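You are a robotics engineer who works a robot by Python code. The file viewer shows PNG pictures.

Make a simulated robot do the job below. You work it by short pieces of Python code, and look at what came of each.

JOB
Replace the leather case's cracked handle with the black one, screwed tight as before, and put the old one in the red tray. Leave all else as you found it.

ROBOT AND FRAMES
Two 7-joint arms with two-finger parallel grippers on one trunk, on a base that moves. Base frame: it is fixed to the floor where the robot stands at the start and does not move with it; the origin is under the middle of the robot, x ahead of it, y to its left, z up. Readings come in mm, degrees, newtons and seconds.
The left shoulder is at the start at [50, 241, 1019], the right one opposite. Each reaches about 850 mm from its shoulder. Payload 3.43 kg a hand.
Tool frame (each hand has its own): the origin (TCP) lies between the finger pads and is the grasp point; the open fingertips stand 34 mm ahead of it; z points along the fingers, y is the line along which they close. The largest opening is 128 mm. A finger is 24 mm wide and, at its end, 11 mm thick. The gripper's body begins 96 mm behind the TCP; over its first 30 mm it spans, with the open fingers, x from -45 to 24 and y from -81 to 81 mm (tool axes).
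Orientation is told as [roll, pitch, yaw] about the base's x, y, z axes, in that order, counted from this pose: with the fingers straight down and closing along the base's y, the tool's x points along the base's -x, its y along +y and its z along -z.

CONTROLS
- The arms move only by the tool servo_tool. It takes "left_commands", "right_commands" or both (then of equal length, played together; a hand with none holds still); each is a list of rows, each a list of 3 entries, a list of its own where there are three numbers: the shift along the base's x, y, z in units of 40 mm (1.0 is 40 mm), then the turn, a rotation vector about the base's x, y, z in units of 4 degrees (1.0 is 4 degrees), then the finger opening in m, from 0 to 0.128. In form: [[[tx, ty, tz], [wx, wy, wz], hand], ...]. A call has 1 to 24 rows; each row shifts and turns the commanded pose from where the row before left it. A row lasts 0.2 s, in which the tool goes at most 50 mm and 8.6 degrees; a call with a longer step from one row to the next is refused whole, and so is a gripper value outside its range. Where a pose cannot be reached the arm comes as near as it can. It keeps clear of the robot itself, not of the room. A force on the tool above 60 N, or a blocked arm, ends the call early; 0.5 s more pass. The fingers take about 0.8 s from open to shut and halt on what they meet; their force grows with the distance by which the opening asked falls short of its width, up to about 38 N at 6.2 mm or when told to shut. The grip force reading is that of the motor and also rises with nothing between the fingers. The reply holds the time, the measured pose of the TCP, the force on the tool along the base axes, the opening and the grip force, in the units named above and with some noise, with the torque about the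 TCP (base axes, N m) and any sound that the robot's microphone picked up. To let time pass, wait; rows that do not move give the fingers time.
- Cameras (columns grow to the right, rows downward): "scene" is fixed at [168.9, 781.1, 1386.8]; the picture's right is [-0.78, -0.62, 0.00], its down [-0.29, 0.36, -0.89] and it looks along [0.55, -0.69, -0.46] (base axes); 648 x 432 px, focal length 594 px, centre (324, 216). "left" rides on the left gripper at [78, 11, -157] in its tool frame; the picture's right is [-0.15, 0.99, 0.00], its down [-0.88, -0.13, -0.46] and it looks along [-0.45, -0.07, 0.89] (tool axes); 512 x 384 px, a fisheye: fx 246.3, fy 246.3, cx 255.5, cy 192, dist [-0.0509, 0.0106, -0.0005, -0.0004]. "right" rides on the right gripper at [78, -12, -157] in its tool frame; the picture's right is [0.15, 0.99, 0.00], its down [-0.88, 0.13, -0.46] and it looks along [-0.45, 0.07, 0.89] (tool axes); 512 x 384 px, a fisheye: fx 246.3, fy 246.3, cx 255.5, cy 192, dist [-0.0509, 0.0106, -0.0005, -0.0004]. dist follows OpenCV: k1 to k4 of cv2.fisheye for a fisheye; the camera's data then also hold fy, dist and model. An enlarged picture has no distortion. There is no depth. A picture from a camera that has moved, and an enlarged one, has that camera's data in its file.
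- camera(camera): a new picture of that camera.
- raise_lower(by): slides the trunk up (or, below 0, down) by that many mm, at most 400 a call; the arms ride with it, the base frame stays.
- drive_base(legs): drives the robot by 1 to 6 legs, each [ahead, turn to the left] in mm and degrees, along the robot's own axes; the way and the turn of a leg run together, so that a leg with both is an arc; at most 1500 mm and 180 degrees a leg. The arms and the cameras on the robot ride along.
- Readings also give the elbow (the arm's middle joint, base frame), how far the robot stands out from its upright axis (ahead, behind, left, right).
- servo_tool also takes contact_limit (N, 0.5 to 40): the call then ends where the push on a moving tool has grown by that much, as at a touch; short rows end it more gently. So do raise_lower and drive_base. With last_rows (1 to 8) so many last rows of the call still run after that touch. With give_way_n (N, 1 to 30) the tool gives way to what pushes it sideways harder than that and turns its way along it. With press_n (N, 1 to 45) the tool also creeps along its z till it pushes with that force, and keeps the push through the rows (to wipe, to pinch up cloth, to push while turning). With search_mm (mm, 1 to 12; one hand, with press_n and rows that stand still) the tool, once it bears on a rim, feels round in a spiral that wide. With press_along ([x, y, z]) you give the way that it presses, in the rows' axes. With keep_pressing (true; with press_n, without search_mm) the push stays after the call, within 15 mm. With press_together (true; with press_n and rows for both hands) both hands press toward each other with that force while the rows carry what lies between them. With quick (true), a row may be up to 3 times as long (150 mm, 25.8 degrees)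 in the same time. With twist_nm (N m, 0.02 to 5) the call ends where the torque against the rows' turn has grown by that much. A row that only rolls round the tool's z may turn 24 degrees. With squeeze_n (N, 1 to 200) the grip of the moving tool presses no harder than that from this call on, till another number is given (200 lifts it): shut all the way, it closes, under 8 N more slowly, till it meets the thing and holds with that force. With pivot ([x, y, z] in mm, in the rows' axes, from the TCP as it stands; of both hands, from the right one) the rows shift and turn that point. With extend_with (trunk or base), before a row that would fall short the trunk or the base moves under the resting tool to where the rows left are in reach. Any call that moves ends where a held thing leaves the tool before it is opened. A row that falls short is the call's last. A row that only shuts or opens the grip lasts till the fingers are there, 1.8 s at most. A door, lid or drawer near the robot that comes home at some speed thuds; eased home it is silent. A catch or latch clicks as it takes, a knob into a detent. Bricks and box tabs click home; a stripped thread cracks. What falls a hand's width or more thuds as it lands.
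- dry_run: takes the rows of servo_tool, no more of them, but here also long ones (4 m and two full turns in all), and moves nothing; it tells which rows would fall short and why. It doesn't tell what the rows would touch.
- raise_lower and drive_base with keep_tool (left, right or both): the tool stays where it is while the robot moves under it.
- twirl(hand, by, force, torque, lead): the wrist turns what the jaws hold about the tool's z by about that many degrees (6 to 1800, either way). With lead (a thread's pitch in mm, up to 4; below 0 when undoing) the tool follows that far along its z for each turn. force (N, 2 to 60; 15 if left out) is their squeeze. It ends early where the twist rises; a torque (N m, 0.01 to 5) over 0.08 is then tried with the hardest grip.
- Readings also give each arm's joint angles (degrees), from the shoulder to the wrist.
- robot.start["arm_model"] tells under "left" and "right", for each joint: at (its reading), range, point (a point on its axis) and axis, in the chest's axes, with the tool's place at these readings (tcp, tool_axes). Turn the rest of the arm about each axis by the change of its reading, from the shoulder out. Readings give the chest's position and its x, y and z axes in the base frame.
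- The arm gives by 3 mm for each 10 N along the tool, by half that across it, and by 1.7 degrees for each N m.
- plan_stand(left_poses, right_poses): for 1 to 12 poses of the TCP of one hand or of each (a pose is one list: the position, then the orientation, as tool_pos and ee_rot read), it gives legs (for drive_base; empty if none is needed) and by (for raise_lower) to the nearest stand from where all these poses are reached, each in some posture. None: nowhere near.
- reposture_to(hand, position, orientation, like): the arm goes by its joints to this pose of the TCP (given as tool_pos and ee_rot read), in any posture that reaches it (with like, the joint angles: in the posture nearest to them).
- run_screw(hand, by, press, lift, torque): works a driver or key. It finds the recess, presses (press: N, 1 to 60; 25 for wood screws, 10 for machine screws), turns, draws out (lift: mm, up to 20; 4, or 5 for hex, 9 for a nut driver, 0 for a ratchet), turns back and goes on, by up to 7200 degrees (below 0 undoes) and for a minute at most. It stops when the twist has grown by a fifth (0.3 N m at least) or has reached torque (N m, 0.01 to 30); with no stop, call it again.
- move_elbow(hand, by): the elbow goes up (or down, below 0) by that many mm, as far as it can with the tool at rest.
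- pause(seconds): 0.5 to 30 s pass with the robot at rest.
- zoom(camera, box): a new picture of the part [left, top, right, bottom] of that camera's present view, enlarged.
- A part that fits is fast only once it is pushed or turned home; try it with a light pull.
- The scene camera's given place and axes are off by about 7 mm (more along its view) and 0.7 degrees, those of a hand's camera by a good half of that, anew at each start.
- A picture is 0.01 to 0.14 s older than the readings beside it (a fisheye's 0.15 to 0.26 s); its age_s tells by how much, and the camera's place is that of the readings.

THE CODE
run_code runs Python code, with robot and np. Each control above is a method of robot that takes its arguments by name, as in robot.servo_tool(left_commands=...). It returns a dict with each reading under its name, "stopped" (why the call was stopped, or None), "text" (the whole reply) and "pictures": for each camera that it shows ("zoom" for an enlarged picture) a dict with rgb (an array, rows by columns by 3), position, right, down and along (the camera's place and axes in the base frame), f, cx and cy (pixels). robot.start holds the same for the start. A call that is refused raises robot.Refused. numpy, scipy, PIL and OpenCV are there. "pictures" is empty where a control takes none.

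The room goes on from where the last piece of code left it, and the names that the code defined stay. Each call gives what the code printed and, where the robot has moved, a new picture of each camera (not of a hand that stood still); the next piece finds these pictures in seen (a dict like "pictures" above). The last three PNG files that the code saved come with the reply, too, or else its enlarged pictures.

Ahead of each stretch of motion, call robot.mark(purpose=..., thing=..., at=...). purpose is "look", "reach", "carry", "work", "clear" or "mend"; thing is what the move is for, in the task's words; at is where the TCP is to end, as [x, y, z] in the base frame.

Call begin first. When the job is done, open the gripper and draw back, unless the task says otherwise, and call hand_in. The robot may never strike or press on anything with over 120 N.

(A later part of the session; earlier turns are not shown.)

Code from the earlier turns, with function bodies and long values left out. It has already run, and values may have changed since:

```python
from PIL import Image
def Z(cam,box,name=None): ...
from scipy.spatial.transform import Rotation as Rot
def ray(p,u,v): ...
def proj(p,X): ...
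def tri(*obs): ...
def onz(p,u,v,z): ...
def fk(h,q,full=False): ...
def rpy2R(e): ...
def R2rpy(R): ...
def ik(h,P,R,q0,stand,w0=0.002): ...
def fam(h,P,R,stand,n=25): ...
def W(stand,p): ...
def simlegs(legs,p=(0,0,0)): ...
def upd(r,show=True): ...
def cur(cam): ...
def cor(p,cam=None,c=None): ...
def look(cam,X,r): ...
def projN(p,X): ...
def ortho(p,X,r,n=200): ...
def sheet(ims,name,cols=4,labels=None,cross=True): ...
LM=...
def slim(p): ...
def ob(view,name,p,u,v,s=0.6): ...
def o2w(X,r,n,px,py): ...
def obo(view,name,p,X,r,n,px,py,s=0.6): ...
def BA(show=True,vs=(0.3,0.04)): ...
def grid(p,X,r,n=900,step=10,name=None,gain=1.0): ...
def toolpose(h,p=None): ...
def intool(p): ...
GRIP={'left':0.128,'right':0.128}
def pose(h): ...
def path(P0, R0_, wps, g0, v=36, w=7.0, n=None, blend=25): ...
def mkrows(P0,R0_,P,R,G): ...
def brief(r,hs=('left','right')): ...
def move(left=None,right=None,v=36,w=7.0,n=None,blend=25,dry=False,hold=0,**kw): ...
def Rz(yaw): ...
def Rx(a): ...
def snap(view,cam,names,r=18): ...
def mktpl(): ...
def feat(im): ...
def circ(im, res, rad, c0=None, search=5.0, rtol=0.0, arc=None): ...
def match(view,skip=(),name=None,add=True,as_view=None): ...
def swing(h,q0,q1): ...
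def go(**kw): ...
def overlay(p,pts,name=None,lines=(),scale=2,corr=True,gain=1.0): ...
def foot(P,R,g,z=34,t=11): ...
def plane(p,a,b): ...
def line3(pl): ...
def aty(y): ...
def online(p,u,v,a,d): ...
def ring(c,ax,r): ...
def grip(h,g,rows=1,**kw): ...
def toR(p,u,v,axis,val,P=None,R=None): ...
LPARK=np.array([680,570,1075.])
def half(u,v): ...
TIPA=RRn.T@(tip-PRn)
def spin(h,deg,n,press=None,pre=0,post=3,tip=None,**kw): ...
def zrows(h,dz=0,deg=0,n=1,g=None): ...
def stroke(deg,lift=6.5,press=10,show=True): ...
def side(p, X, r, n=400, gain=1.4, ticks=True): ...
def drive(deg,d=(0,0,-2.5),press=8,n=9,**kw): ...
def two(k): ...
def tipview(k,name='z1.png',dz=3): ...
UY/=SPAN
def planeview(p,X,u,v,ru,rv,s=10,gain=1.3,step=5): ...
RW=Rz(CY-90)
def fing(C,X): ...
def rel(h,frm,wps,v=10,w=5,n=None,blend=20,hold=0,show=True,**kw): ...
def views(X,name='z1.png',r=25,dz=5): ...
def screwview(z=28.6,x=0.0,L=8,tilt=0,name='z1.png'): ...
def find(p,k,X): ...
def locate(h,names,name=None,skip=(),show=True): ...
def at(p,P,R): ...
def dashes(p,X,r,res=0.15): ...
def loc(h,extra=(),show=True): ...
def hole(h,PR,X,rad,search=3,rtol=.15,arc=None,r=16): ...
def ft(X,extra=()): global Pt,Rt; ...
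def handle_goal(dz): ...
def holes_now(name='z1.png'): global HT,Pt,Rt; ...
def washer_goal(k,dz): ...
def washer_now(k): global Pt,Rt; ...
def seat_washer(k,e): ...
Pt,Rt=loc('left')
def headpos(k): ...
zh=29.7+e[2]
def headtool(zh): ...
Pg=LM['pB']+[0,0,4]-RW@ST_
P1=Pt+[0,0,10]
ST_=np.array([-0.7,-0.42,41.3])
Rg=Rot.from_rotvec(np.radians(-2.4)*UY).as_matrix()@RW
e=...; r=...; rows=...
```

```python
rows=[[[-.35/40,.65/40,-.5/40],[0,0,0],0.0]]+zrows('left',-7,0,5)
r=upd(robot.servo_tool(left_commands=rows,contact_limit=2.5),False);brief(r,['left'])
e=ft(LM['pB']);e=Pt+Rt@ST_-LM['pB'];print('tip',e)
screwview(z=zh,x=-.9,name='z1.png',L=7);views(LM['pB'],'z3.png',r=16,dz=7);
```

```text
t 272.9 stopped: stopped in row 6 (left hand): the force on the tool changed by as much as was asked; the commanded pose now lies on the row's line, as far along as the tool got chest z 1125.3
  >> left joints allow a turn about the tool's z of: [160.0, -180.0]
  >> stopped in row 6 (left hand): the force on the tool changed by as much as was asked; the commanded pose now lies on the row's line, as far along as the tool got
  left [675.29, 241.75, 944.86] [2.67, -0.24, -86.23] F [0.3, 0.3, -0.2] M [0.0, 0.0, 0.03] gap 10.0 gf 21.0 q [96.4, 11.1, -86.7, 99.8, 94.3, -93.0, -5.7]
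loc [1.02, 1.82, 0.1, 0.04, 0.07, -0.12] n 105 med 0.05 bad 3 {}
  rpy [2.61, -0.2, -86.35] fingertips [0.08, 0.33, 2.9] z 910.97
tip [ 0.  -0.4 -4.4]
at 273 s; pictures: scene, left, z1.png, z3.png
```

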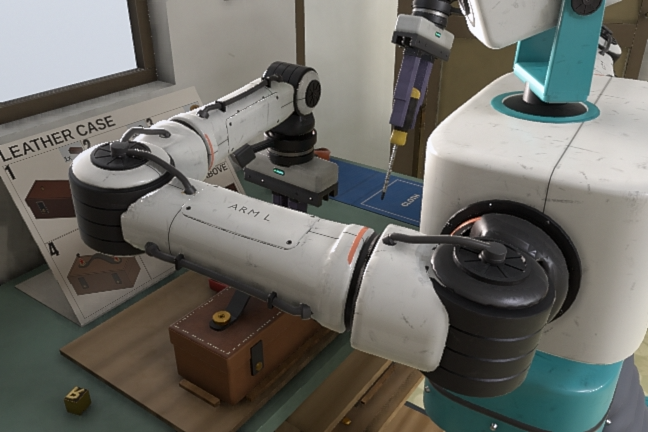

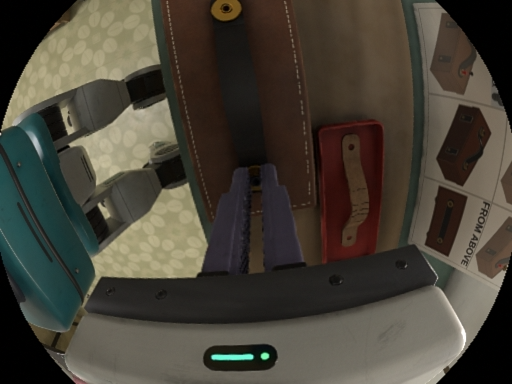

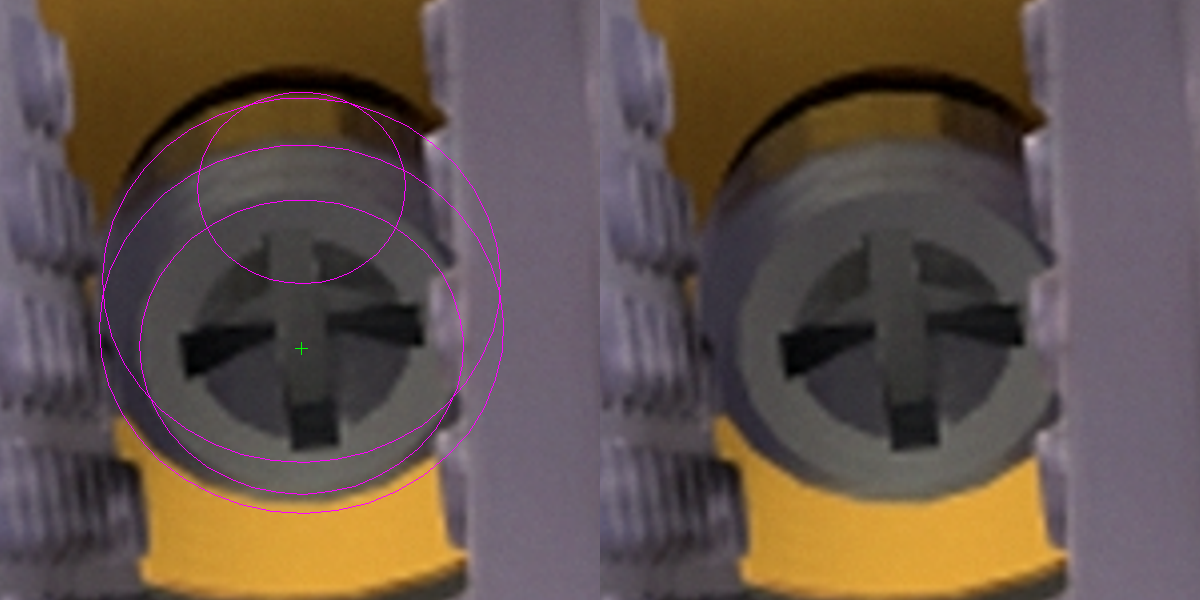

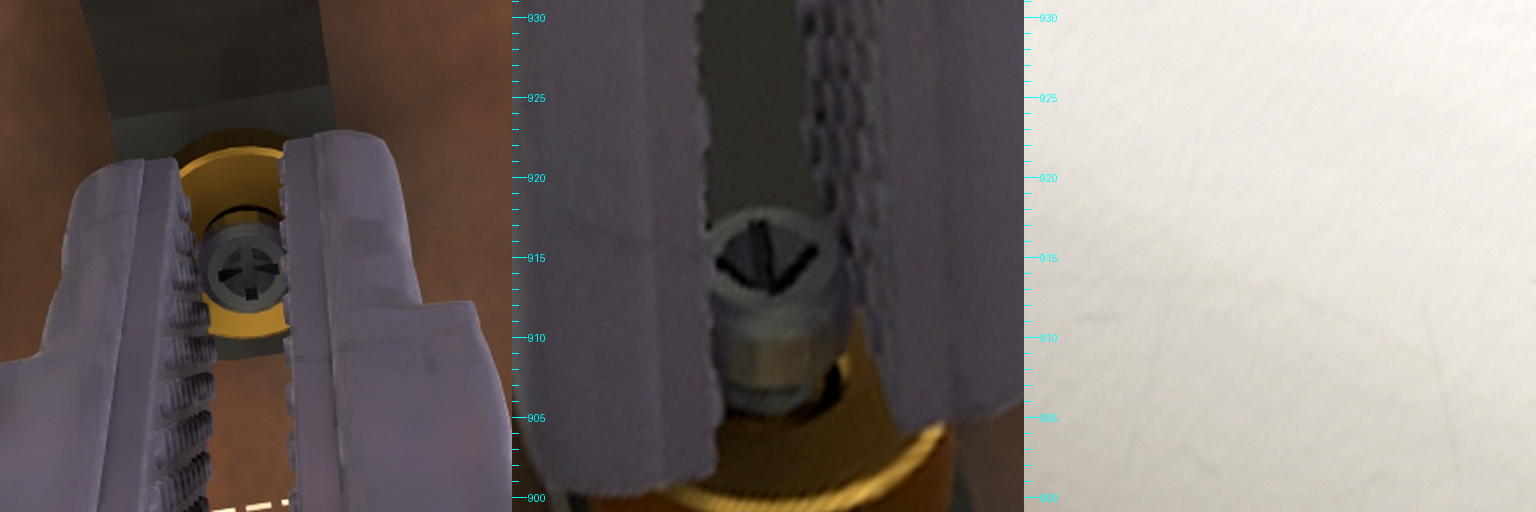

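```python
robot.mark(purpose='work',thing='start the right screw in its thread',at=[677.8,243.2,944.5])
def start_thread(deg,tipv):
    off=Rt@tipv;n=int(np.ceil(abs(deg)/7.8));rows=[]
    for i in range(n):
        o2=Rot.from_euler('z',deg/n,degrees=True).apply(off);rows.append([((off-o2)/40).tolist(),[0,0,deg/n/4],0.0]);off=o2
    rows+=zrows('left',0,0,2)
    d=robot.dry_run(left_commands=rows);print(d['text']);assert 'every row' in d['text']
    r=upd(robot.servo_tool(left_commands=rows,press_n=3,twist_nm=0.2),False);brief(r,['left']);return r
r=start_thread(-150,np.array([-0.7,0,33]))
e=ft(LM['pB'])
screwview(z=zh,x=-.7,name='z1.png',L=7);views(LM['pB'],'z3.png',r=16,dz=7);
```

```text
every row is in reach
t 277.4 stopped: None chest z 1125.3
  >> left joints allow a turn about the tool's z of: [10.0, -330.0]
  left [679.69, 243.1, 945.05] [2.62, -0.0, 123.39] F [0.7, 0.6, 2.4] M [0.07, -0.08, 0.04] gap 10.0 gf 20.2 q [90.0, 10.3, -80.1, 95.1, 93.4, -98.9, -159.7]
loc [-0.67, 0.51, -0.69, 0.07, -0.12, 0.07] n 83 med 0.04 bad 4 {}
  rpy [2.48, 0.0, 123.46] fingertips [0.0, -0.42, 2.29] z 910.36
at 277 s; pictures: scene, left, z1.png, z3.png
```

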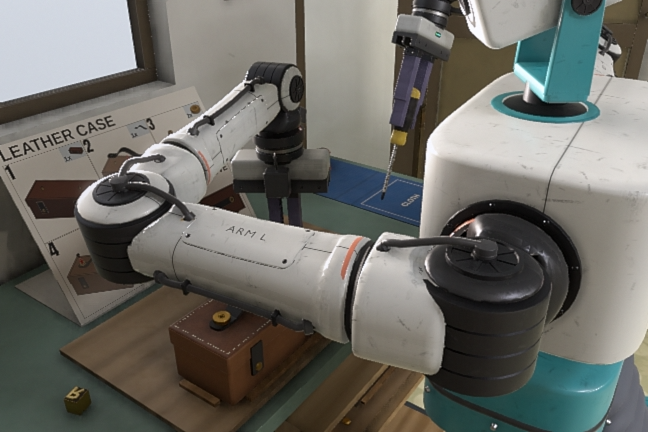

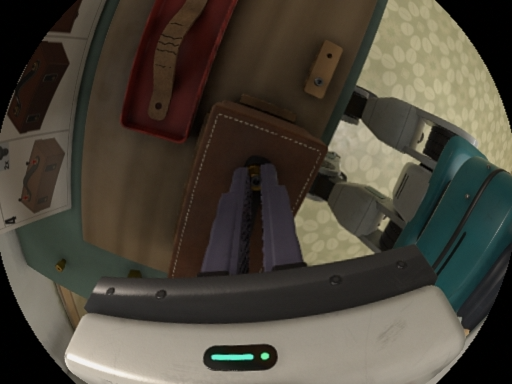

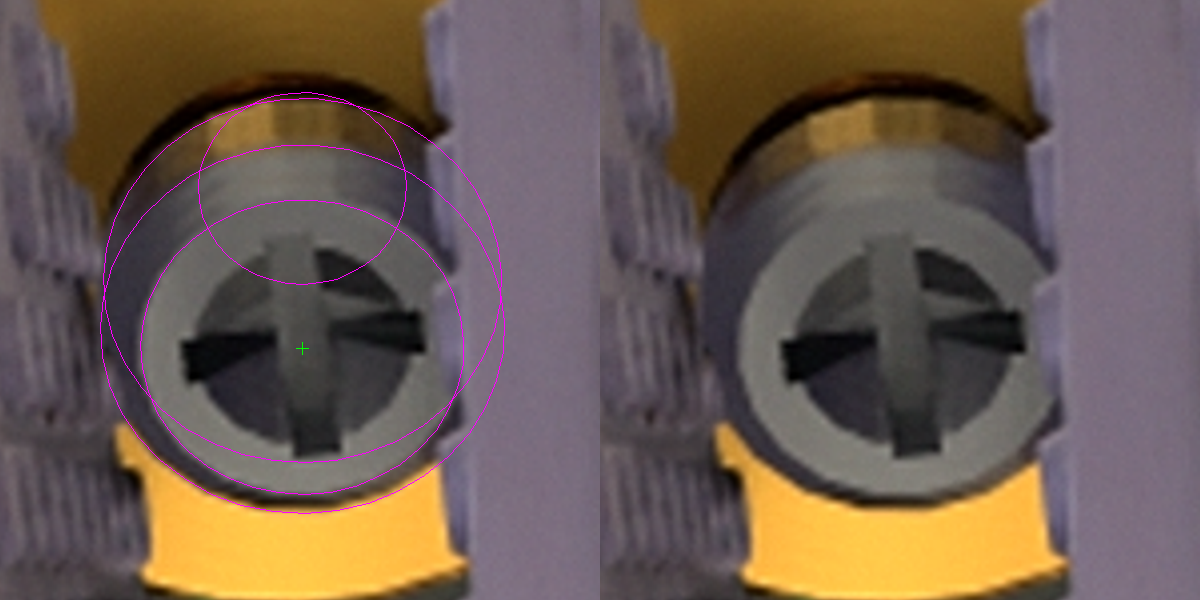

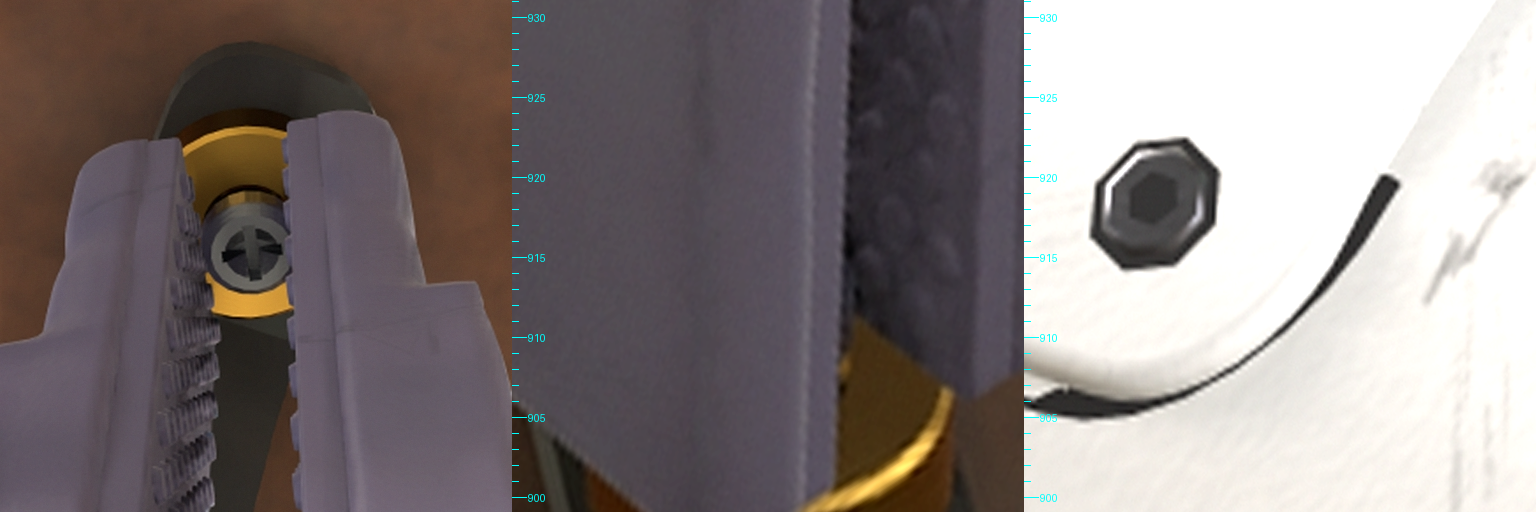

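```python
robot.mark(purpose='clear',thing='right screw, started in its post',at=[678,243,965])
r=grip('left',0.020);e=ft(LM['pB']);screwview(z=zh,x=-.7,name='z3.png',L=7)
tgt=LM['h2']+[0,-.4,34+4.3+4]
robot.mark(purpose='reach',thing='left screw, in the block',at=(LM['h2']+[0,0,34.5]).round(1).tolist())
P,R=pose('left')
r=go(left=[(np.r_[P[:2],962],Rz(124),None),(np.r_[tgt[:2],955],Rz(205),0.020),(tgt,RW,None)],v=22,w=7.6,blend=18,hold=0)
r=upd(robot.servo_tool(left_commands=zrows('left',0,0,2)),False)
e=ft(LM['h2']);Y,im=headpos('h2');sheet([im],'z2.png')
views(LM['pB'],r=16);
```

```text
t 278.0 stopped: None chest z 1125.2
  >> left joints allow a turn about the tool's z of: [10.0, -330.0]
  left [678.47, 243.38, 944.01] [2.66, -0.05, 123.79] F [0.5, -0.1, -0.7] M [-0.03, 0.02, 0.0] gap 20.1 gf 0.1 q [89.9, 10.3, -80.2, 95.2, 93.3, -98.8, -159.3]
loc [0.32, 0.3, -0.18, 0.06, -0.11, -0.26] n 87 med 0.04 bad 4 {}
  rpy [2.54, -0.04, 123.53] fingertips [-0.26, -0.35, 1.76] z 909.82
22 rows; every row is in reach
t 282.8 stopped: None chest z 1123.5
  >> left joints allow a turn about the tool's z of: [170.0, -170.0]
  left [646.04, 135.75, 866.73] [0.07, -0.11, -86.38] F [0.1, 0.5, -0.6] M [0.02, 0.0, -0.01] gap 20.1 gf 0.0 q [86.8, -7.6, -91.0, 87.6, 86.7, -89.1, 0.5]
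loc [0.73, 1.06, -0.43, -0.05, 0.08, -0.1] n 48 med 0.03 bad 4 {}
  rpy [-0.02, -0.13, -86.45] fingertips [2.09, -0.32, 7.77] z 832.08
  head top [-0.71, 0.94, 4.3] 4.35 0.77
at 283 s; pictures: scene, left, z3.png, z2.png, z1.png
```

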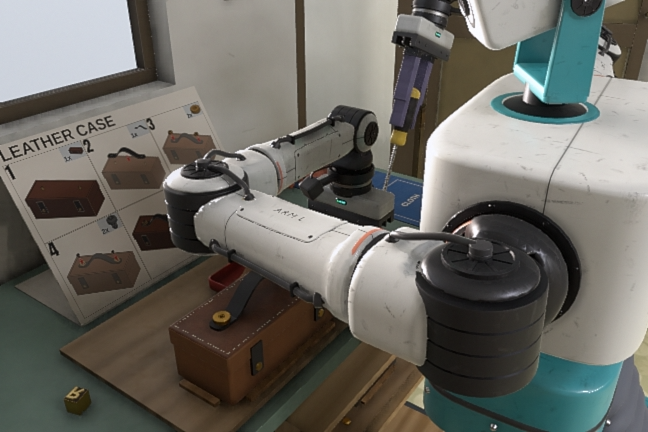

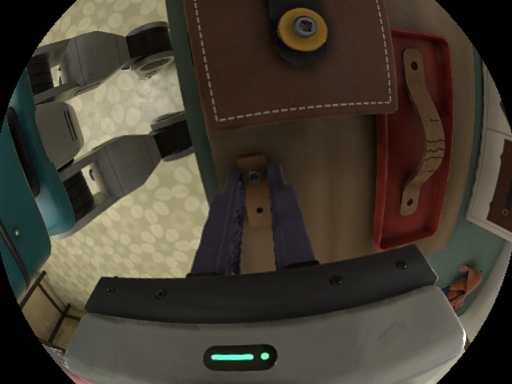

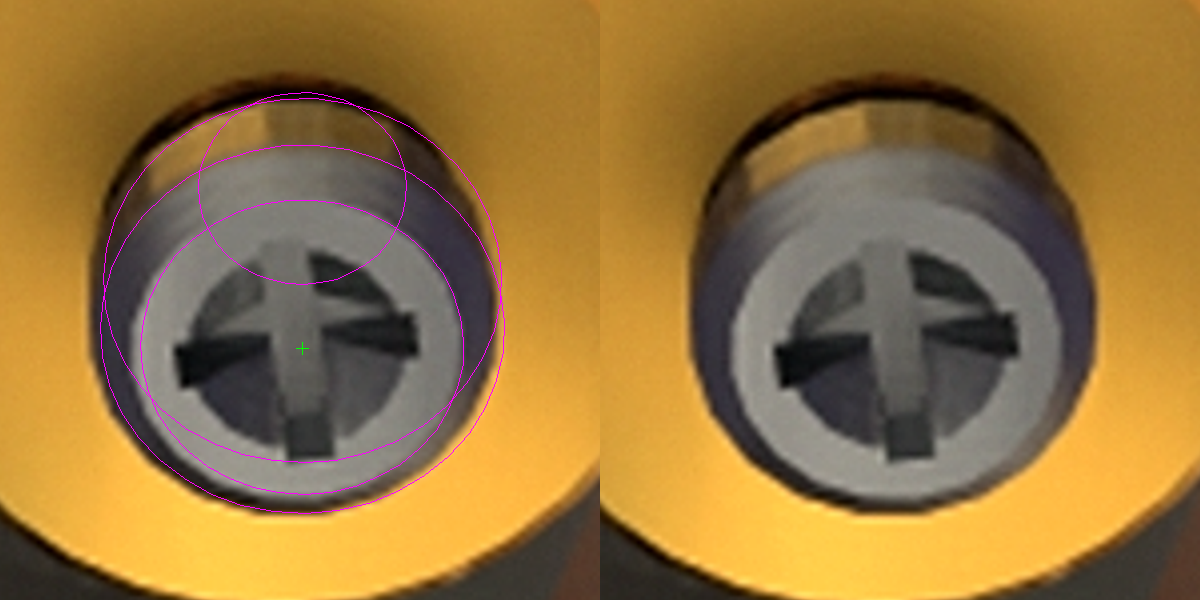

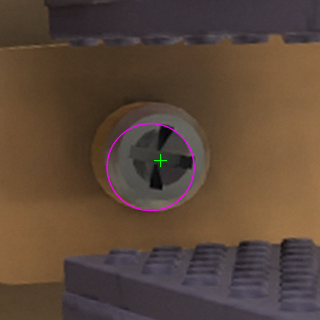

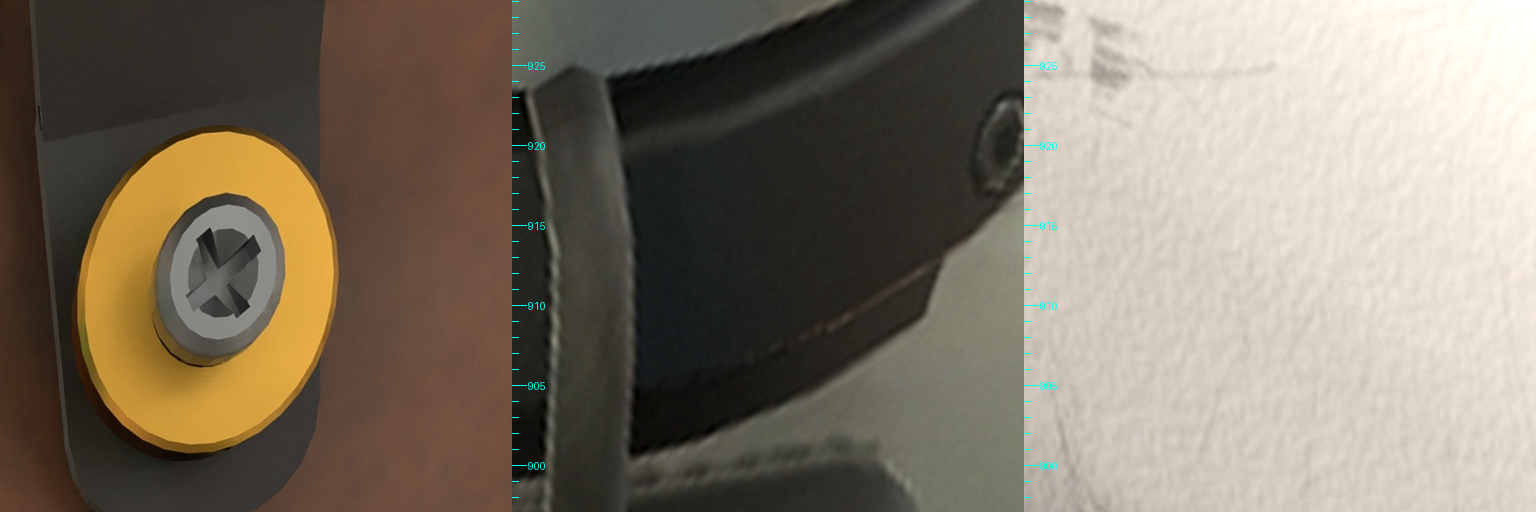

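```python
Bcross=ortho(at(look('left',LM['pB']+[0,0,6],12),Pt,Rt),LM['pB']+[0,0,6.3],8,480);Image.fromarray(Bcross).save('z3.png')
rows=[[[-1.7/40,.1/40,-2.5/40],[0,0,0],0.020]]+zrows('left',-6.0,0,3)+zrows('left',0,0,2)
r=upd(robot.servo_tool(left_commands=rows,contact_limit=2.5),False);brief(r,['left']);e=ft(LM['h2'])
zh=29.7+e[2];screwview(z=zh,name='z1.png')
if np.linalg.norm(e[:2]-[.15,-.15])<1.1 and e[2]<0.9:
    r=grip('left',0.0,squeeze_n=15);e=ft(LM['h2']);zh=29.7+e[2];screwview(z=zh,name='z2.png')
```

```text
t 284.9 stopped: stopped in row 6 (left hand): the force on the tool changed by as much as was asked; the commanded pose now lies on the row's line, as far along as the tool got chest z 1123.5
  >> left joints allow a turn about the tool's z of: [170.0, -170.0]
  >> stopped in row 6 (left hand): the force on the tool changed by as much as was asked; the commanded pose now lies on the row's line, as far along as the tool got
  left [643.63, 134.64, 859.15] [-0.0, -0.11, -86.39] F [1.1, 0.0, 0.1] M [0.0, -0.01, 0.0] gap 20.1 gf 0.0 q [86.0, -7.8, -91.7, 87.8, 86.0, -88.6, 0.8]
loc [0.77, 1.31, -0.51, -0.05, 0.04, -0.1] n 48 med 0.03 bad 4 {}
  rpy [-0.04, -0.15, -86.49] fingertips [-0.39, -1.15, 0.33] z 824.63
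at 285 s; pictures: scene, left, z3.png, z1.png
```

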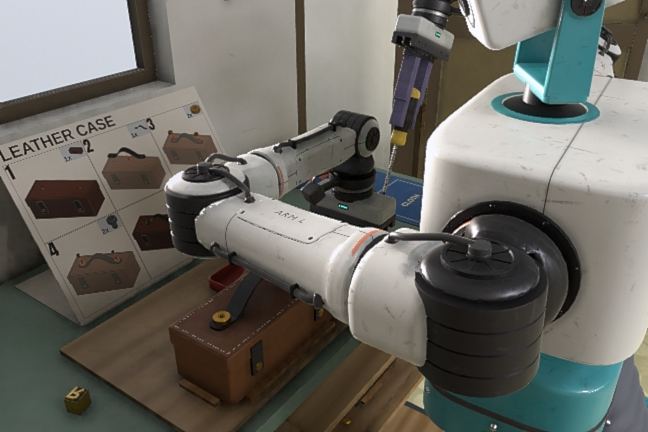

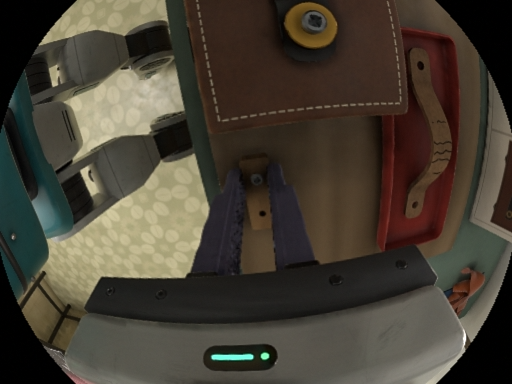

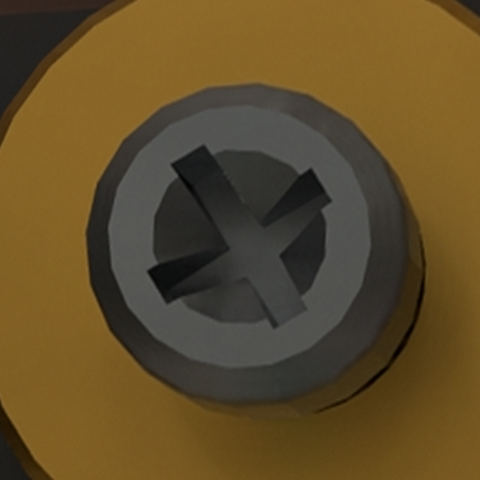

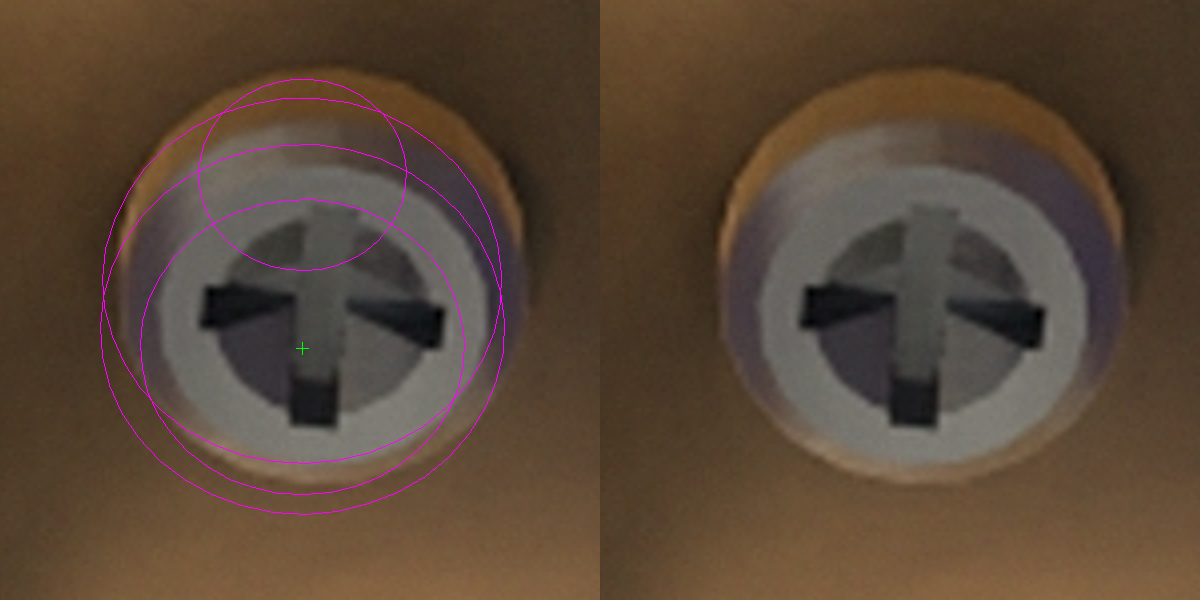

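```python
r=upd(robot.servo_tool(left_commands=[[[.5/40,.8/40,.15/40],[0,0,0],0.020],[[0,0,0],[0,0,0],0.0]],squeeze_n=15),False);GRIP['left']=0.0;brief(r,['left']);e=ft(LM['h2'])
assert 9.3<r['left_finger_gap']<11
zh=29.7+e[2];screwview(z=zh,name='z2.png')
ST_=np.array([0.3,0,zh+4.3+7])
Pg=LM['pA']+[0,0,4]-RW@ST_
robot.mark(purpose='carry',thing='left screw into its post',at=(Pg-[0,0,8]).round(1).tolist())
r=rel('left',(Pt,Rt),[(Pt+[0,0,10],None,None)],v=7,contact_limit=6)
assert not r['stopped']
P1=Pt+[0,0,10]
r=rel('left',(P1,Rt),[(np.r_[P1[:2],1000],None,None),(np.r_[Pg[:2],1000],RW,None),(Pg,None,None)],v=26,blend=40,hold=2)
e=ft(LM['pA']);print('tip',Pt+Rt@ST_-LM['pA'])
screwview(z=zh,name='z1.png',L=7.6);views(LM['pA'],'z3.png',r=16,dz=7);
```

```text
t 286.1 stopped: None chest z 1123.5
  >> left joints allow a turn about the tool's z of: [170.0, -170.0]
  left [645.36, 135.61, 858.9] [0.01, -0.15, -86.31] F [0.0, -0.3, -0.1] M [-0.02, -0.01, -0.01] gap 10.0 gf 19.5 q [86.0, -7.7, -91.7, 87.7, 86.0, -88.6, 0.7]
loc [-0.22, 0.98, -0.25, -0.05, 0.04, -0.16] n 47 med 0.03 bad 4 {}
  rpy [-0.03, -0.19, -86.47] fingertips [0.35, -0.53, 0.34] z 824.65
t 287.1 stopped: None chest z 1123.5
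  >> left joints allow a turn about the tool's z of: [170.0, -170.0]
  left [645.47, 135.62, 868.37] [-0.04, -0.12, -86.41] F [1.4, -0.4, -0.6] M [-0.02, 0.0, 0.02] gap 10.0 gf 19.5 q [86.8, -7.6, -90.6, 88.0, 86.8, -89.5, 0.8]
t 291.2 stopped: None chest z 1123.7
  >> left joints allow a turn about the tool's z of: [150.0, -190.0]
  left [667.88, 387.09, 951.82] [0.06, -0.17, -86.47] F [0.8, -0.5, 0.0] M [0.0, -0.04, 0.0] gap 10.0 gf 18.6 q [92.1, 35.8, -80.6, 110.9, 95.4, -99.2, -19.2]
loc [1.54, 0.95, 0.17, -0.02, 0.07, 0.02] n 82 med 0.04 bad 4 {}
  rpy [-0.01, -0.19, -86.45] fingertips [1.16, -0.6, 9.89] z 917.99
tip [ 1.1 -0.3  2.5]
at 291 s; pictures: scene, left, z2.png, z1.png, z3.png
```

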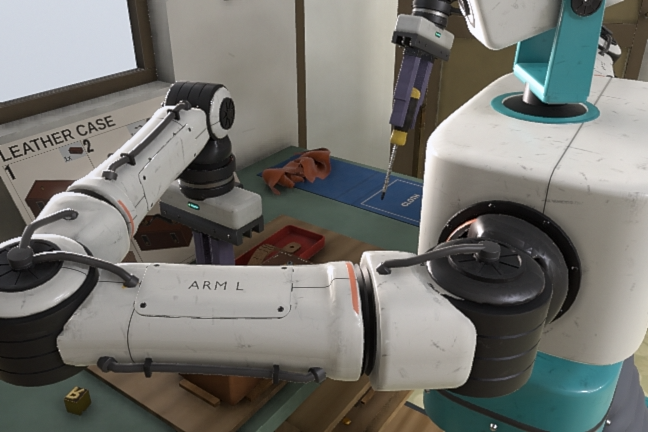

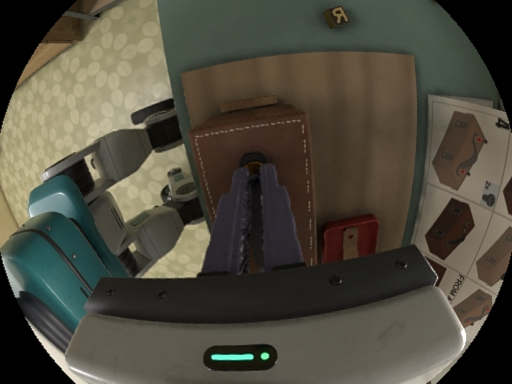

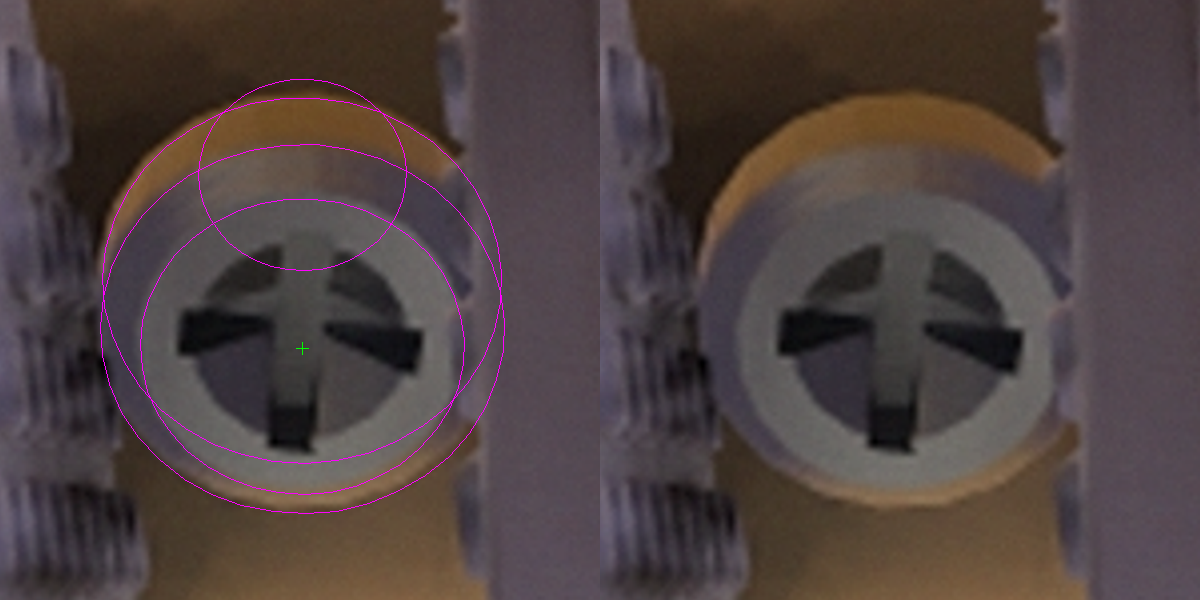

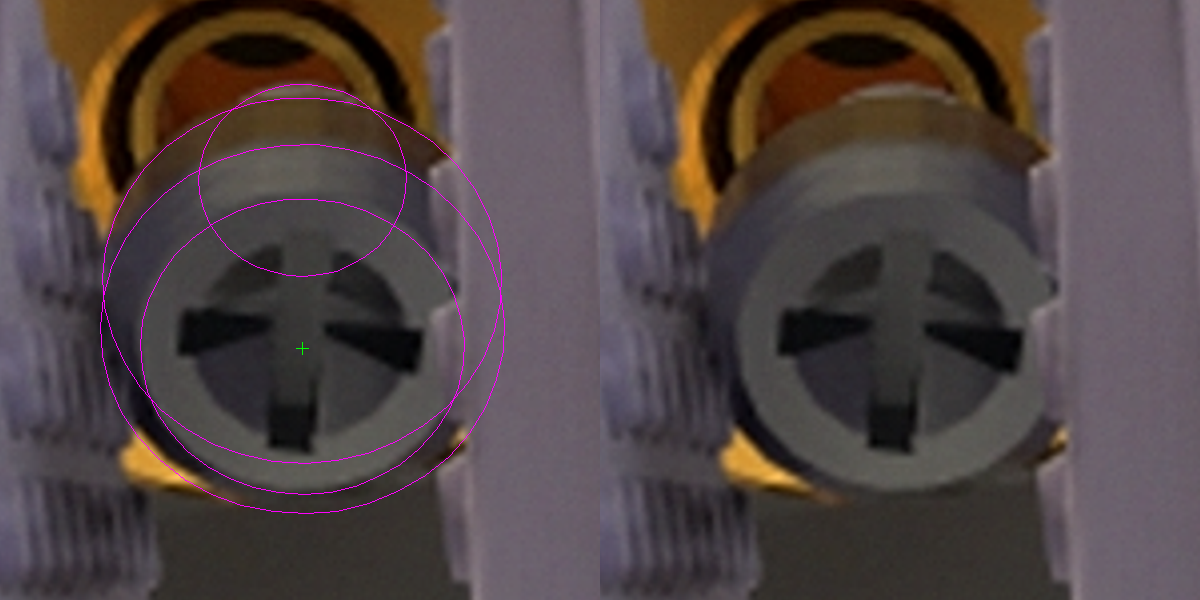

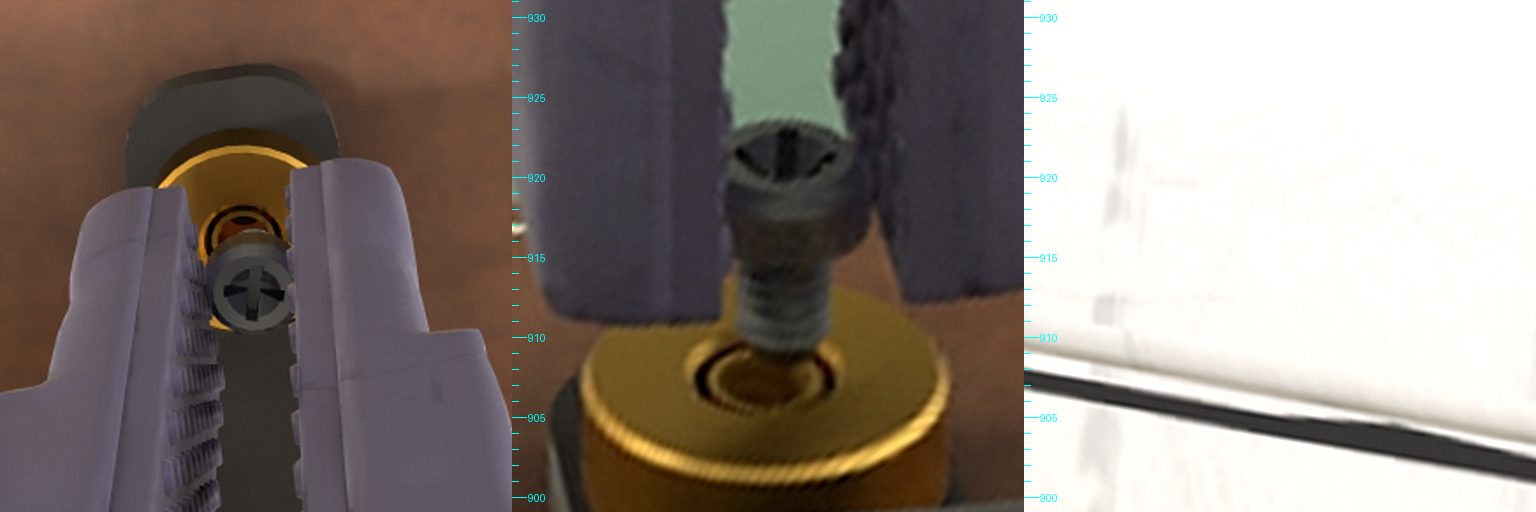

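```python
ST_=np.array([0.05,0,zh+4.3+7])
rows=[[[-.9/40,.45/40,-.5/40],[0,0,0],0.0]]+zrows('left',-8.5,0,6)
r=upd(robot.servo_tool(left_commands=rows,contact_limit=2.5),False);brief(r,['left'])
e=ft(LM['pA']);e=Pt+Rt@ST_-LM['pA'];print('tip',e)
screwview(z=zh,name='z1.png',L=7.6);views(LM['pA'],'z2.png',r=16,dz=7)
if e[2]<-3.2 and np.linalg.norm(e[:2])<0.9:
    robot.mark(purpose='work',thing='start the left screw in its thread',at=[668.3,388.5,944.5])
    r=start_thread(-140,np.array([0.1,0,33]));e=ft(LM['pA']);views(LM['pA'],'z3.png',r=16,dz=7)
```

```text
t 293.2 stopped: stopped in row 7 (left hand): the force on the tool changed by as much as was asked; the commanded pose now lies on the row's line, as far along as the tool got chest z 1125.1
  >> left joints allow a turn about the tool's z of: [150.0, -190.0]
  >> stopped in row 7 (left hand): the force on the tool changed by as much as was asked; the commanded pose now lies on the row's line, as far along as the tool got
  left [666.49, 386.92, 946.21] [-0.02, -0.15, -86.39] F [-0.1, -0.4, 0.3] M [-0.02, 0.01, 0.0] gap 10.0 gf 19.3 q [91.9, 36.2, -81.6, 111.5, 94.9, -98.1, -19.1]
loc [1.77, 1.43, -0.58, -0.03, 0.01, -0.18] n 78 med 0.04 bad 4 {}
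  rpy [-0.03, -0.18, -86.57] fingertips [-0.02, -0.29, 3.53] z 911.63
tip [-0.  -0.3 -3.8]
every row is in reach
t 297.4 stopped: None chest z 1125.1
  >> left joints allow a turn about the tool's z of: [10.0, -330.0]
  left [668.39, 387.3, 946.02] [-0.11, 0.15, 133.29] F [-1.0, -0.4, 2.7] M [-0.04, 0.03, 0.01] gap 10.0 gf 19.3 q [87.0, 35.4, -76.0, 111.5, 92.1, -102.2, -159.1]
loc [-0.49, 1.26, -0.85, 0.05, -0.04, 0.15] n 119 med 0.05 bad 4 {}
  rpy [-0.17, 0.15, 133.45] fingertips [-0.23, 0.05, 3.07] z 911.17
at 297 s; pictures: scene, left, z1.png, z2.png, z3.png
```

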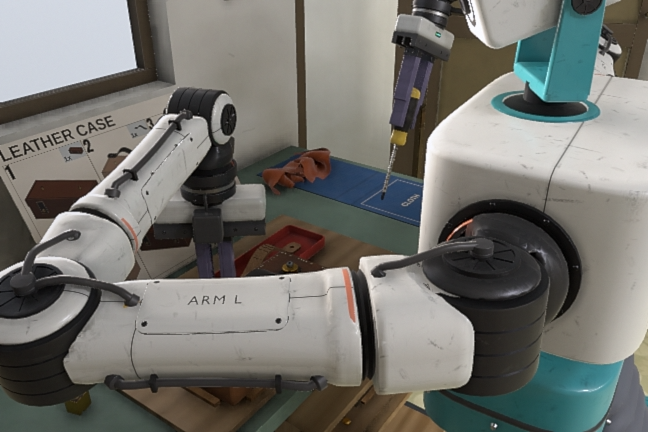

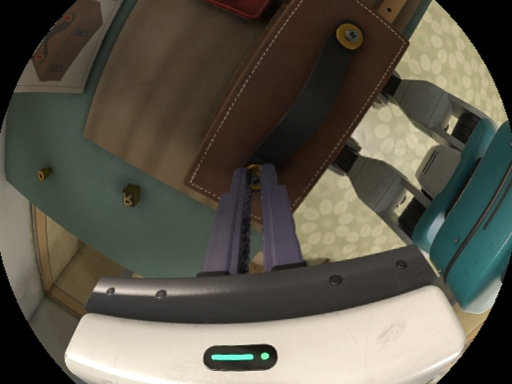

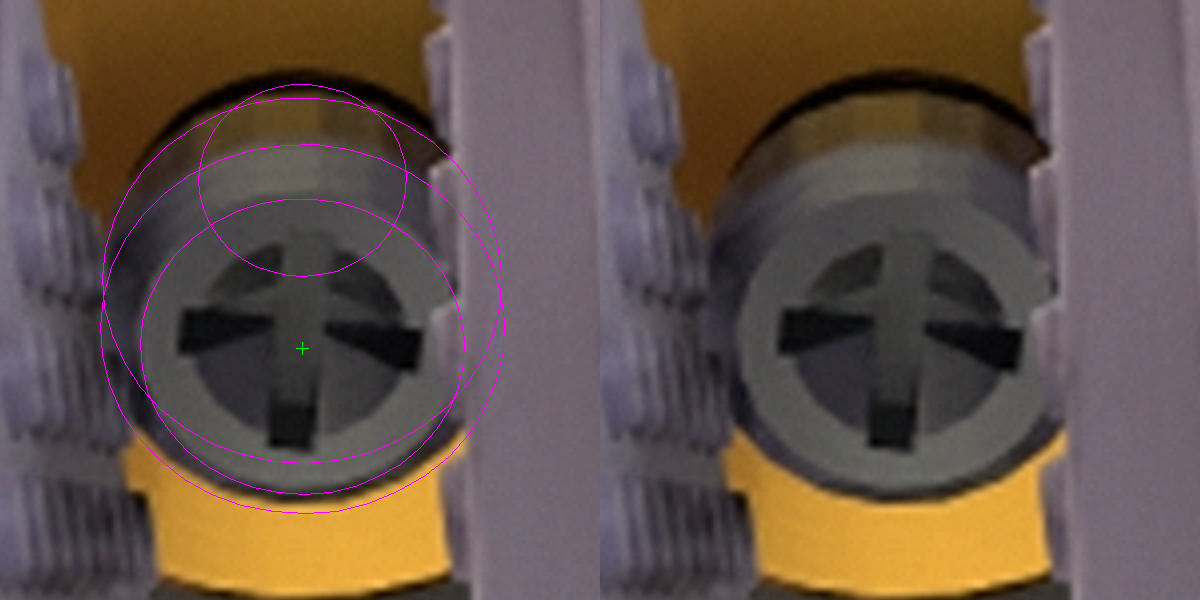

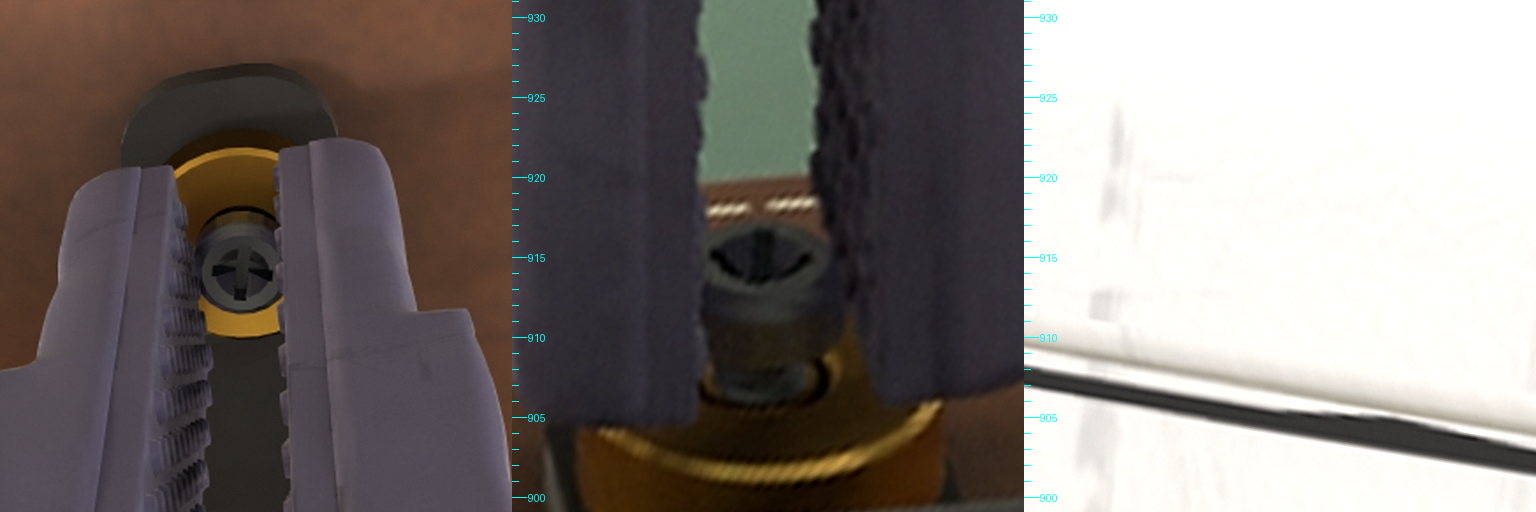

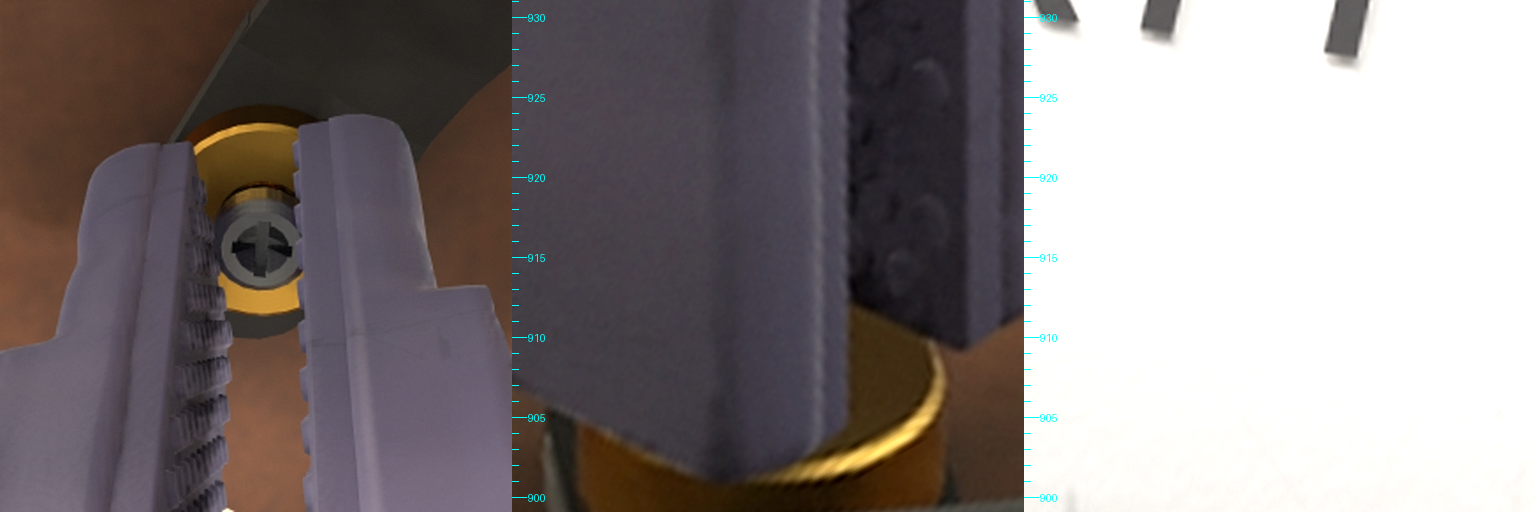

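```python
robot.mark(purpose='clear',thing='left screw, started in its post',at=LPARK.tolist())
r=grip('left',0.020);e=ft(LM['pA'])
Image.fromarray(np.clip(ortho(at(look('left',LM['pA']+[0,0,6],12),Pt,Rt),LM['pA']+[0,0,6.8],8,480)*1.4,0,255).astype(np.uint8)).save('z3.png')
P,R=pose('left')
r=go(left=[(np.r_[P[:2],975],Rz(134),None),(LPARK,Rx(-30)@Rz(-90),0.048)],v=22,w=7.6,blend=15)
RB=Rz(31.6);LM['B']=np.r_[LM['pB'][:2],912.6];LM['A']=np.r_[LM['pA'][:2],912.6]
tgt=LM['B']+[0,0,2+5]-RB@TIPA
robot.mark(purpose='carry',thing='screwdriver to the right screw of the black handle',at=tgt.round(1).tolist())
P,R=pose('right')
r=go(right=[(P+[0,60,45],None,None),(tgt+[0,0,30],RB,None),(tgt,None,None)],v=28,blend=30,hold=2)
a,b,c=tipview('B')
```

```text
t 298.2 stopped: None chest z 1125.1
  >> left joints allow a turn about the tool's z of: [10.0, -330.0]
  left [668.14, 386.48, 944.45] [-0.1, 0.12, 133.63] F [-0.4, -0.3, -0.8] M [0.02, -0.02, 0.0] gap 19.7 gf 0.0 q [86.9, 35.4, -76.2, 111.5, 92.0, -102.1, -158.8]
loc [0.73, 2.56, -0.46, 0.05, -0.03, -0.22] n 114 med 0.04 bad 3 {}
  rpy [-0.16, 0.11, 133.41] fingertips [0.72, 0.53, 1.89] z 909.99
21 rows; every row is in reach
t 303.0 stopped: None chest z 1124.9
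  >> left joints allow a turn about the tool's z of: [110.0, -250.0]
  left [679.72, 570.42, 1073.74] [0.17, -30.08, -89.9] F [-1.1, -0.6, -0.2] M [-0.02, -0.03, 0.01] gap 48.7 gf 0.1 q [104.0, 64.4, -81.0, 86.1, 124.5, -101.5, -66.4]
15 rows; every row is in reach
t 306.5 stopped: None chest z 1124.6
  >> right joints allow a turn about the tool's z of: [340.0, -50.0]
  right [678.14, 243.25, 1086.51] [0.12, 0.08, 31.84] F [0.1, -0.8, -1.3] M [-0.03, 0.01, -0.03] gap 28.8 gf 38.6 q [117.4, 16.0, -87.0, 91.8, -62.9, 99.1, -124.8]
tip by readings [0.6 0.1 6.1]
at 307 s; pictures: scene, right, left, z3.png, z1.png
```

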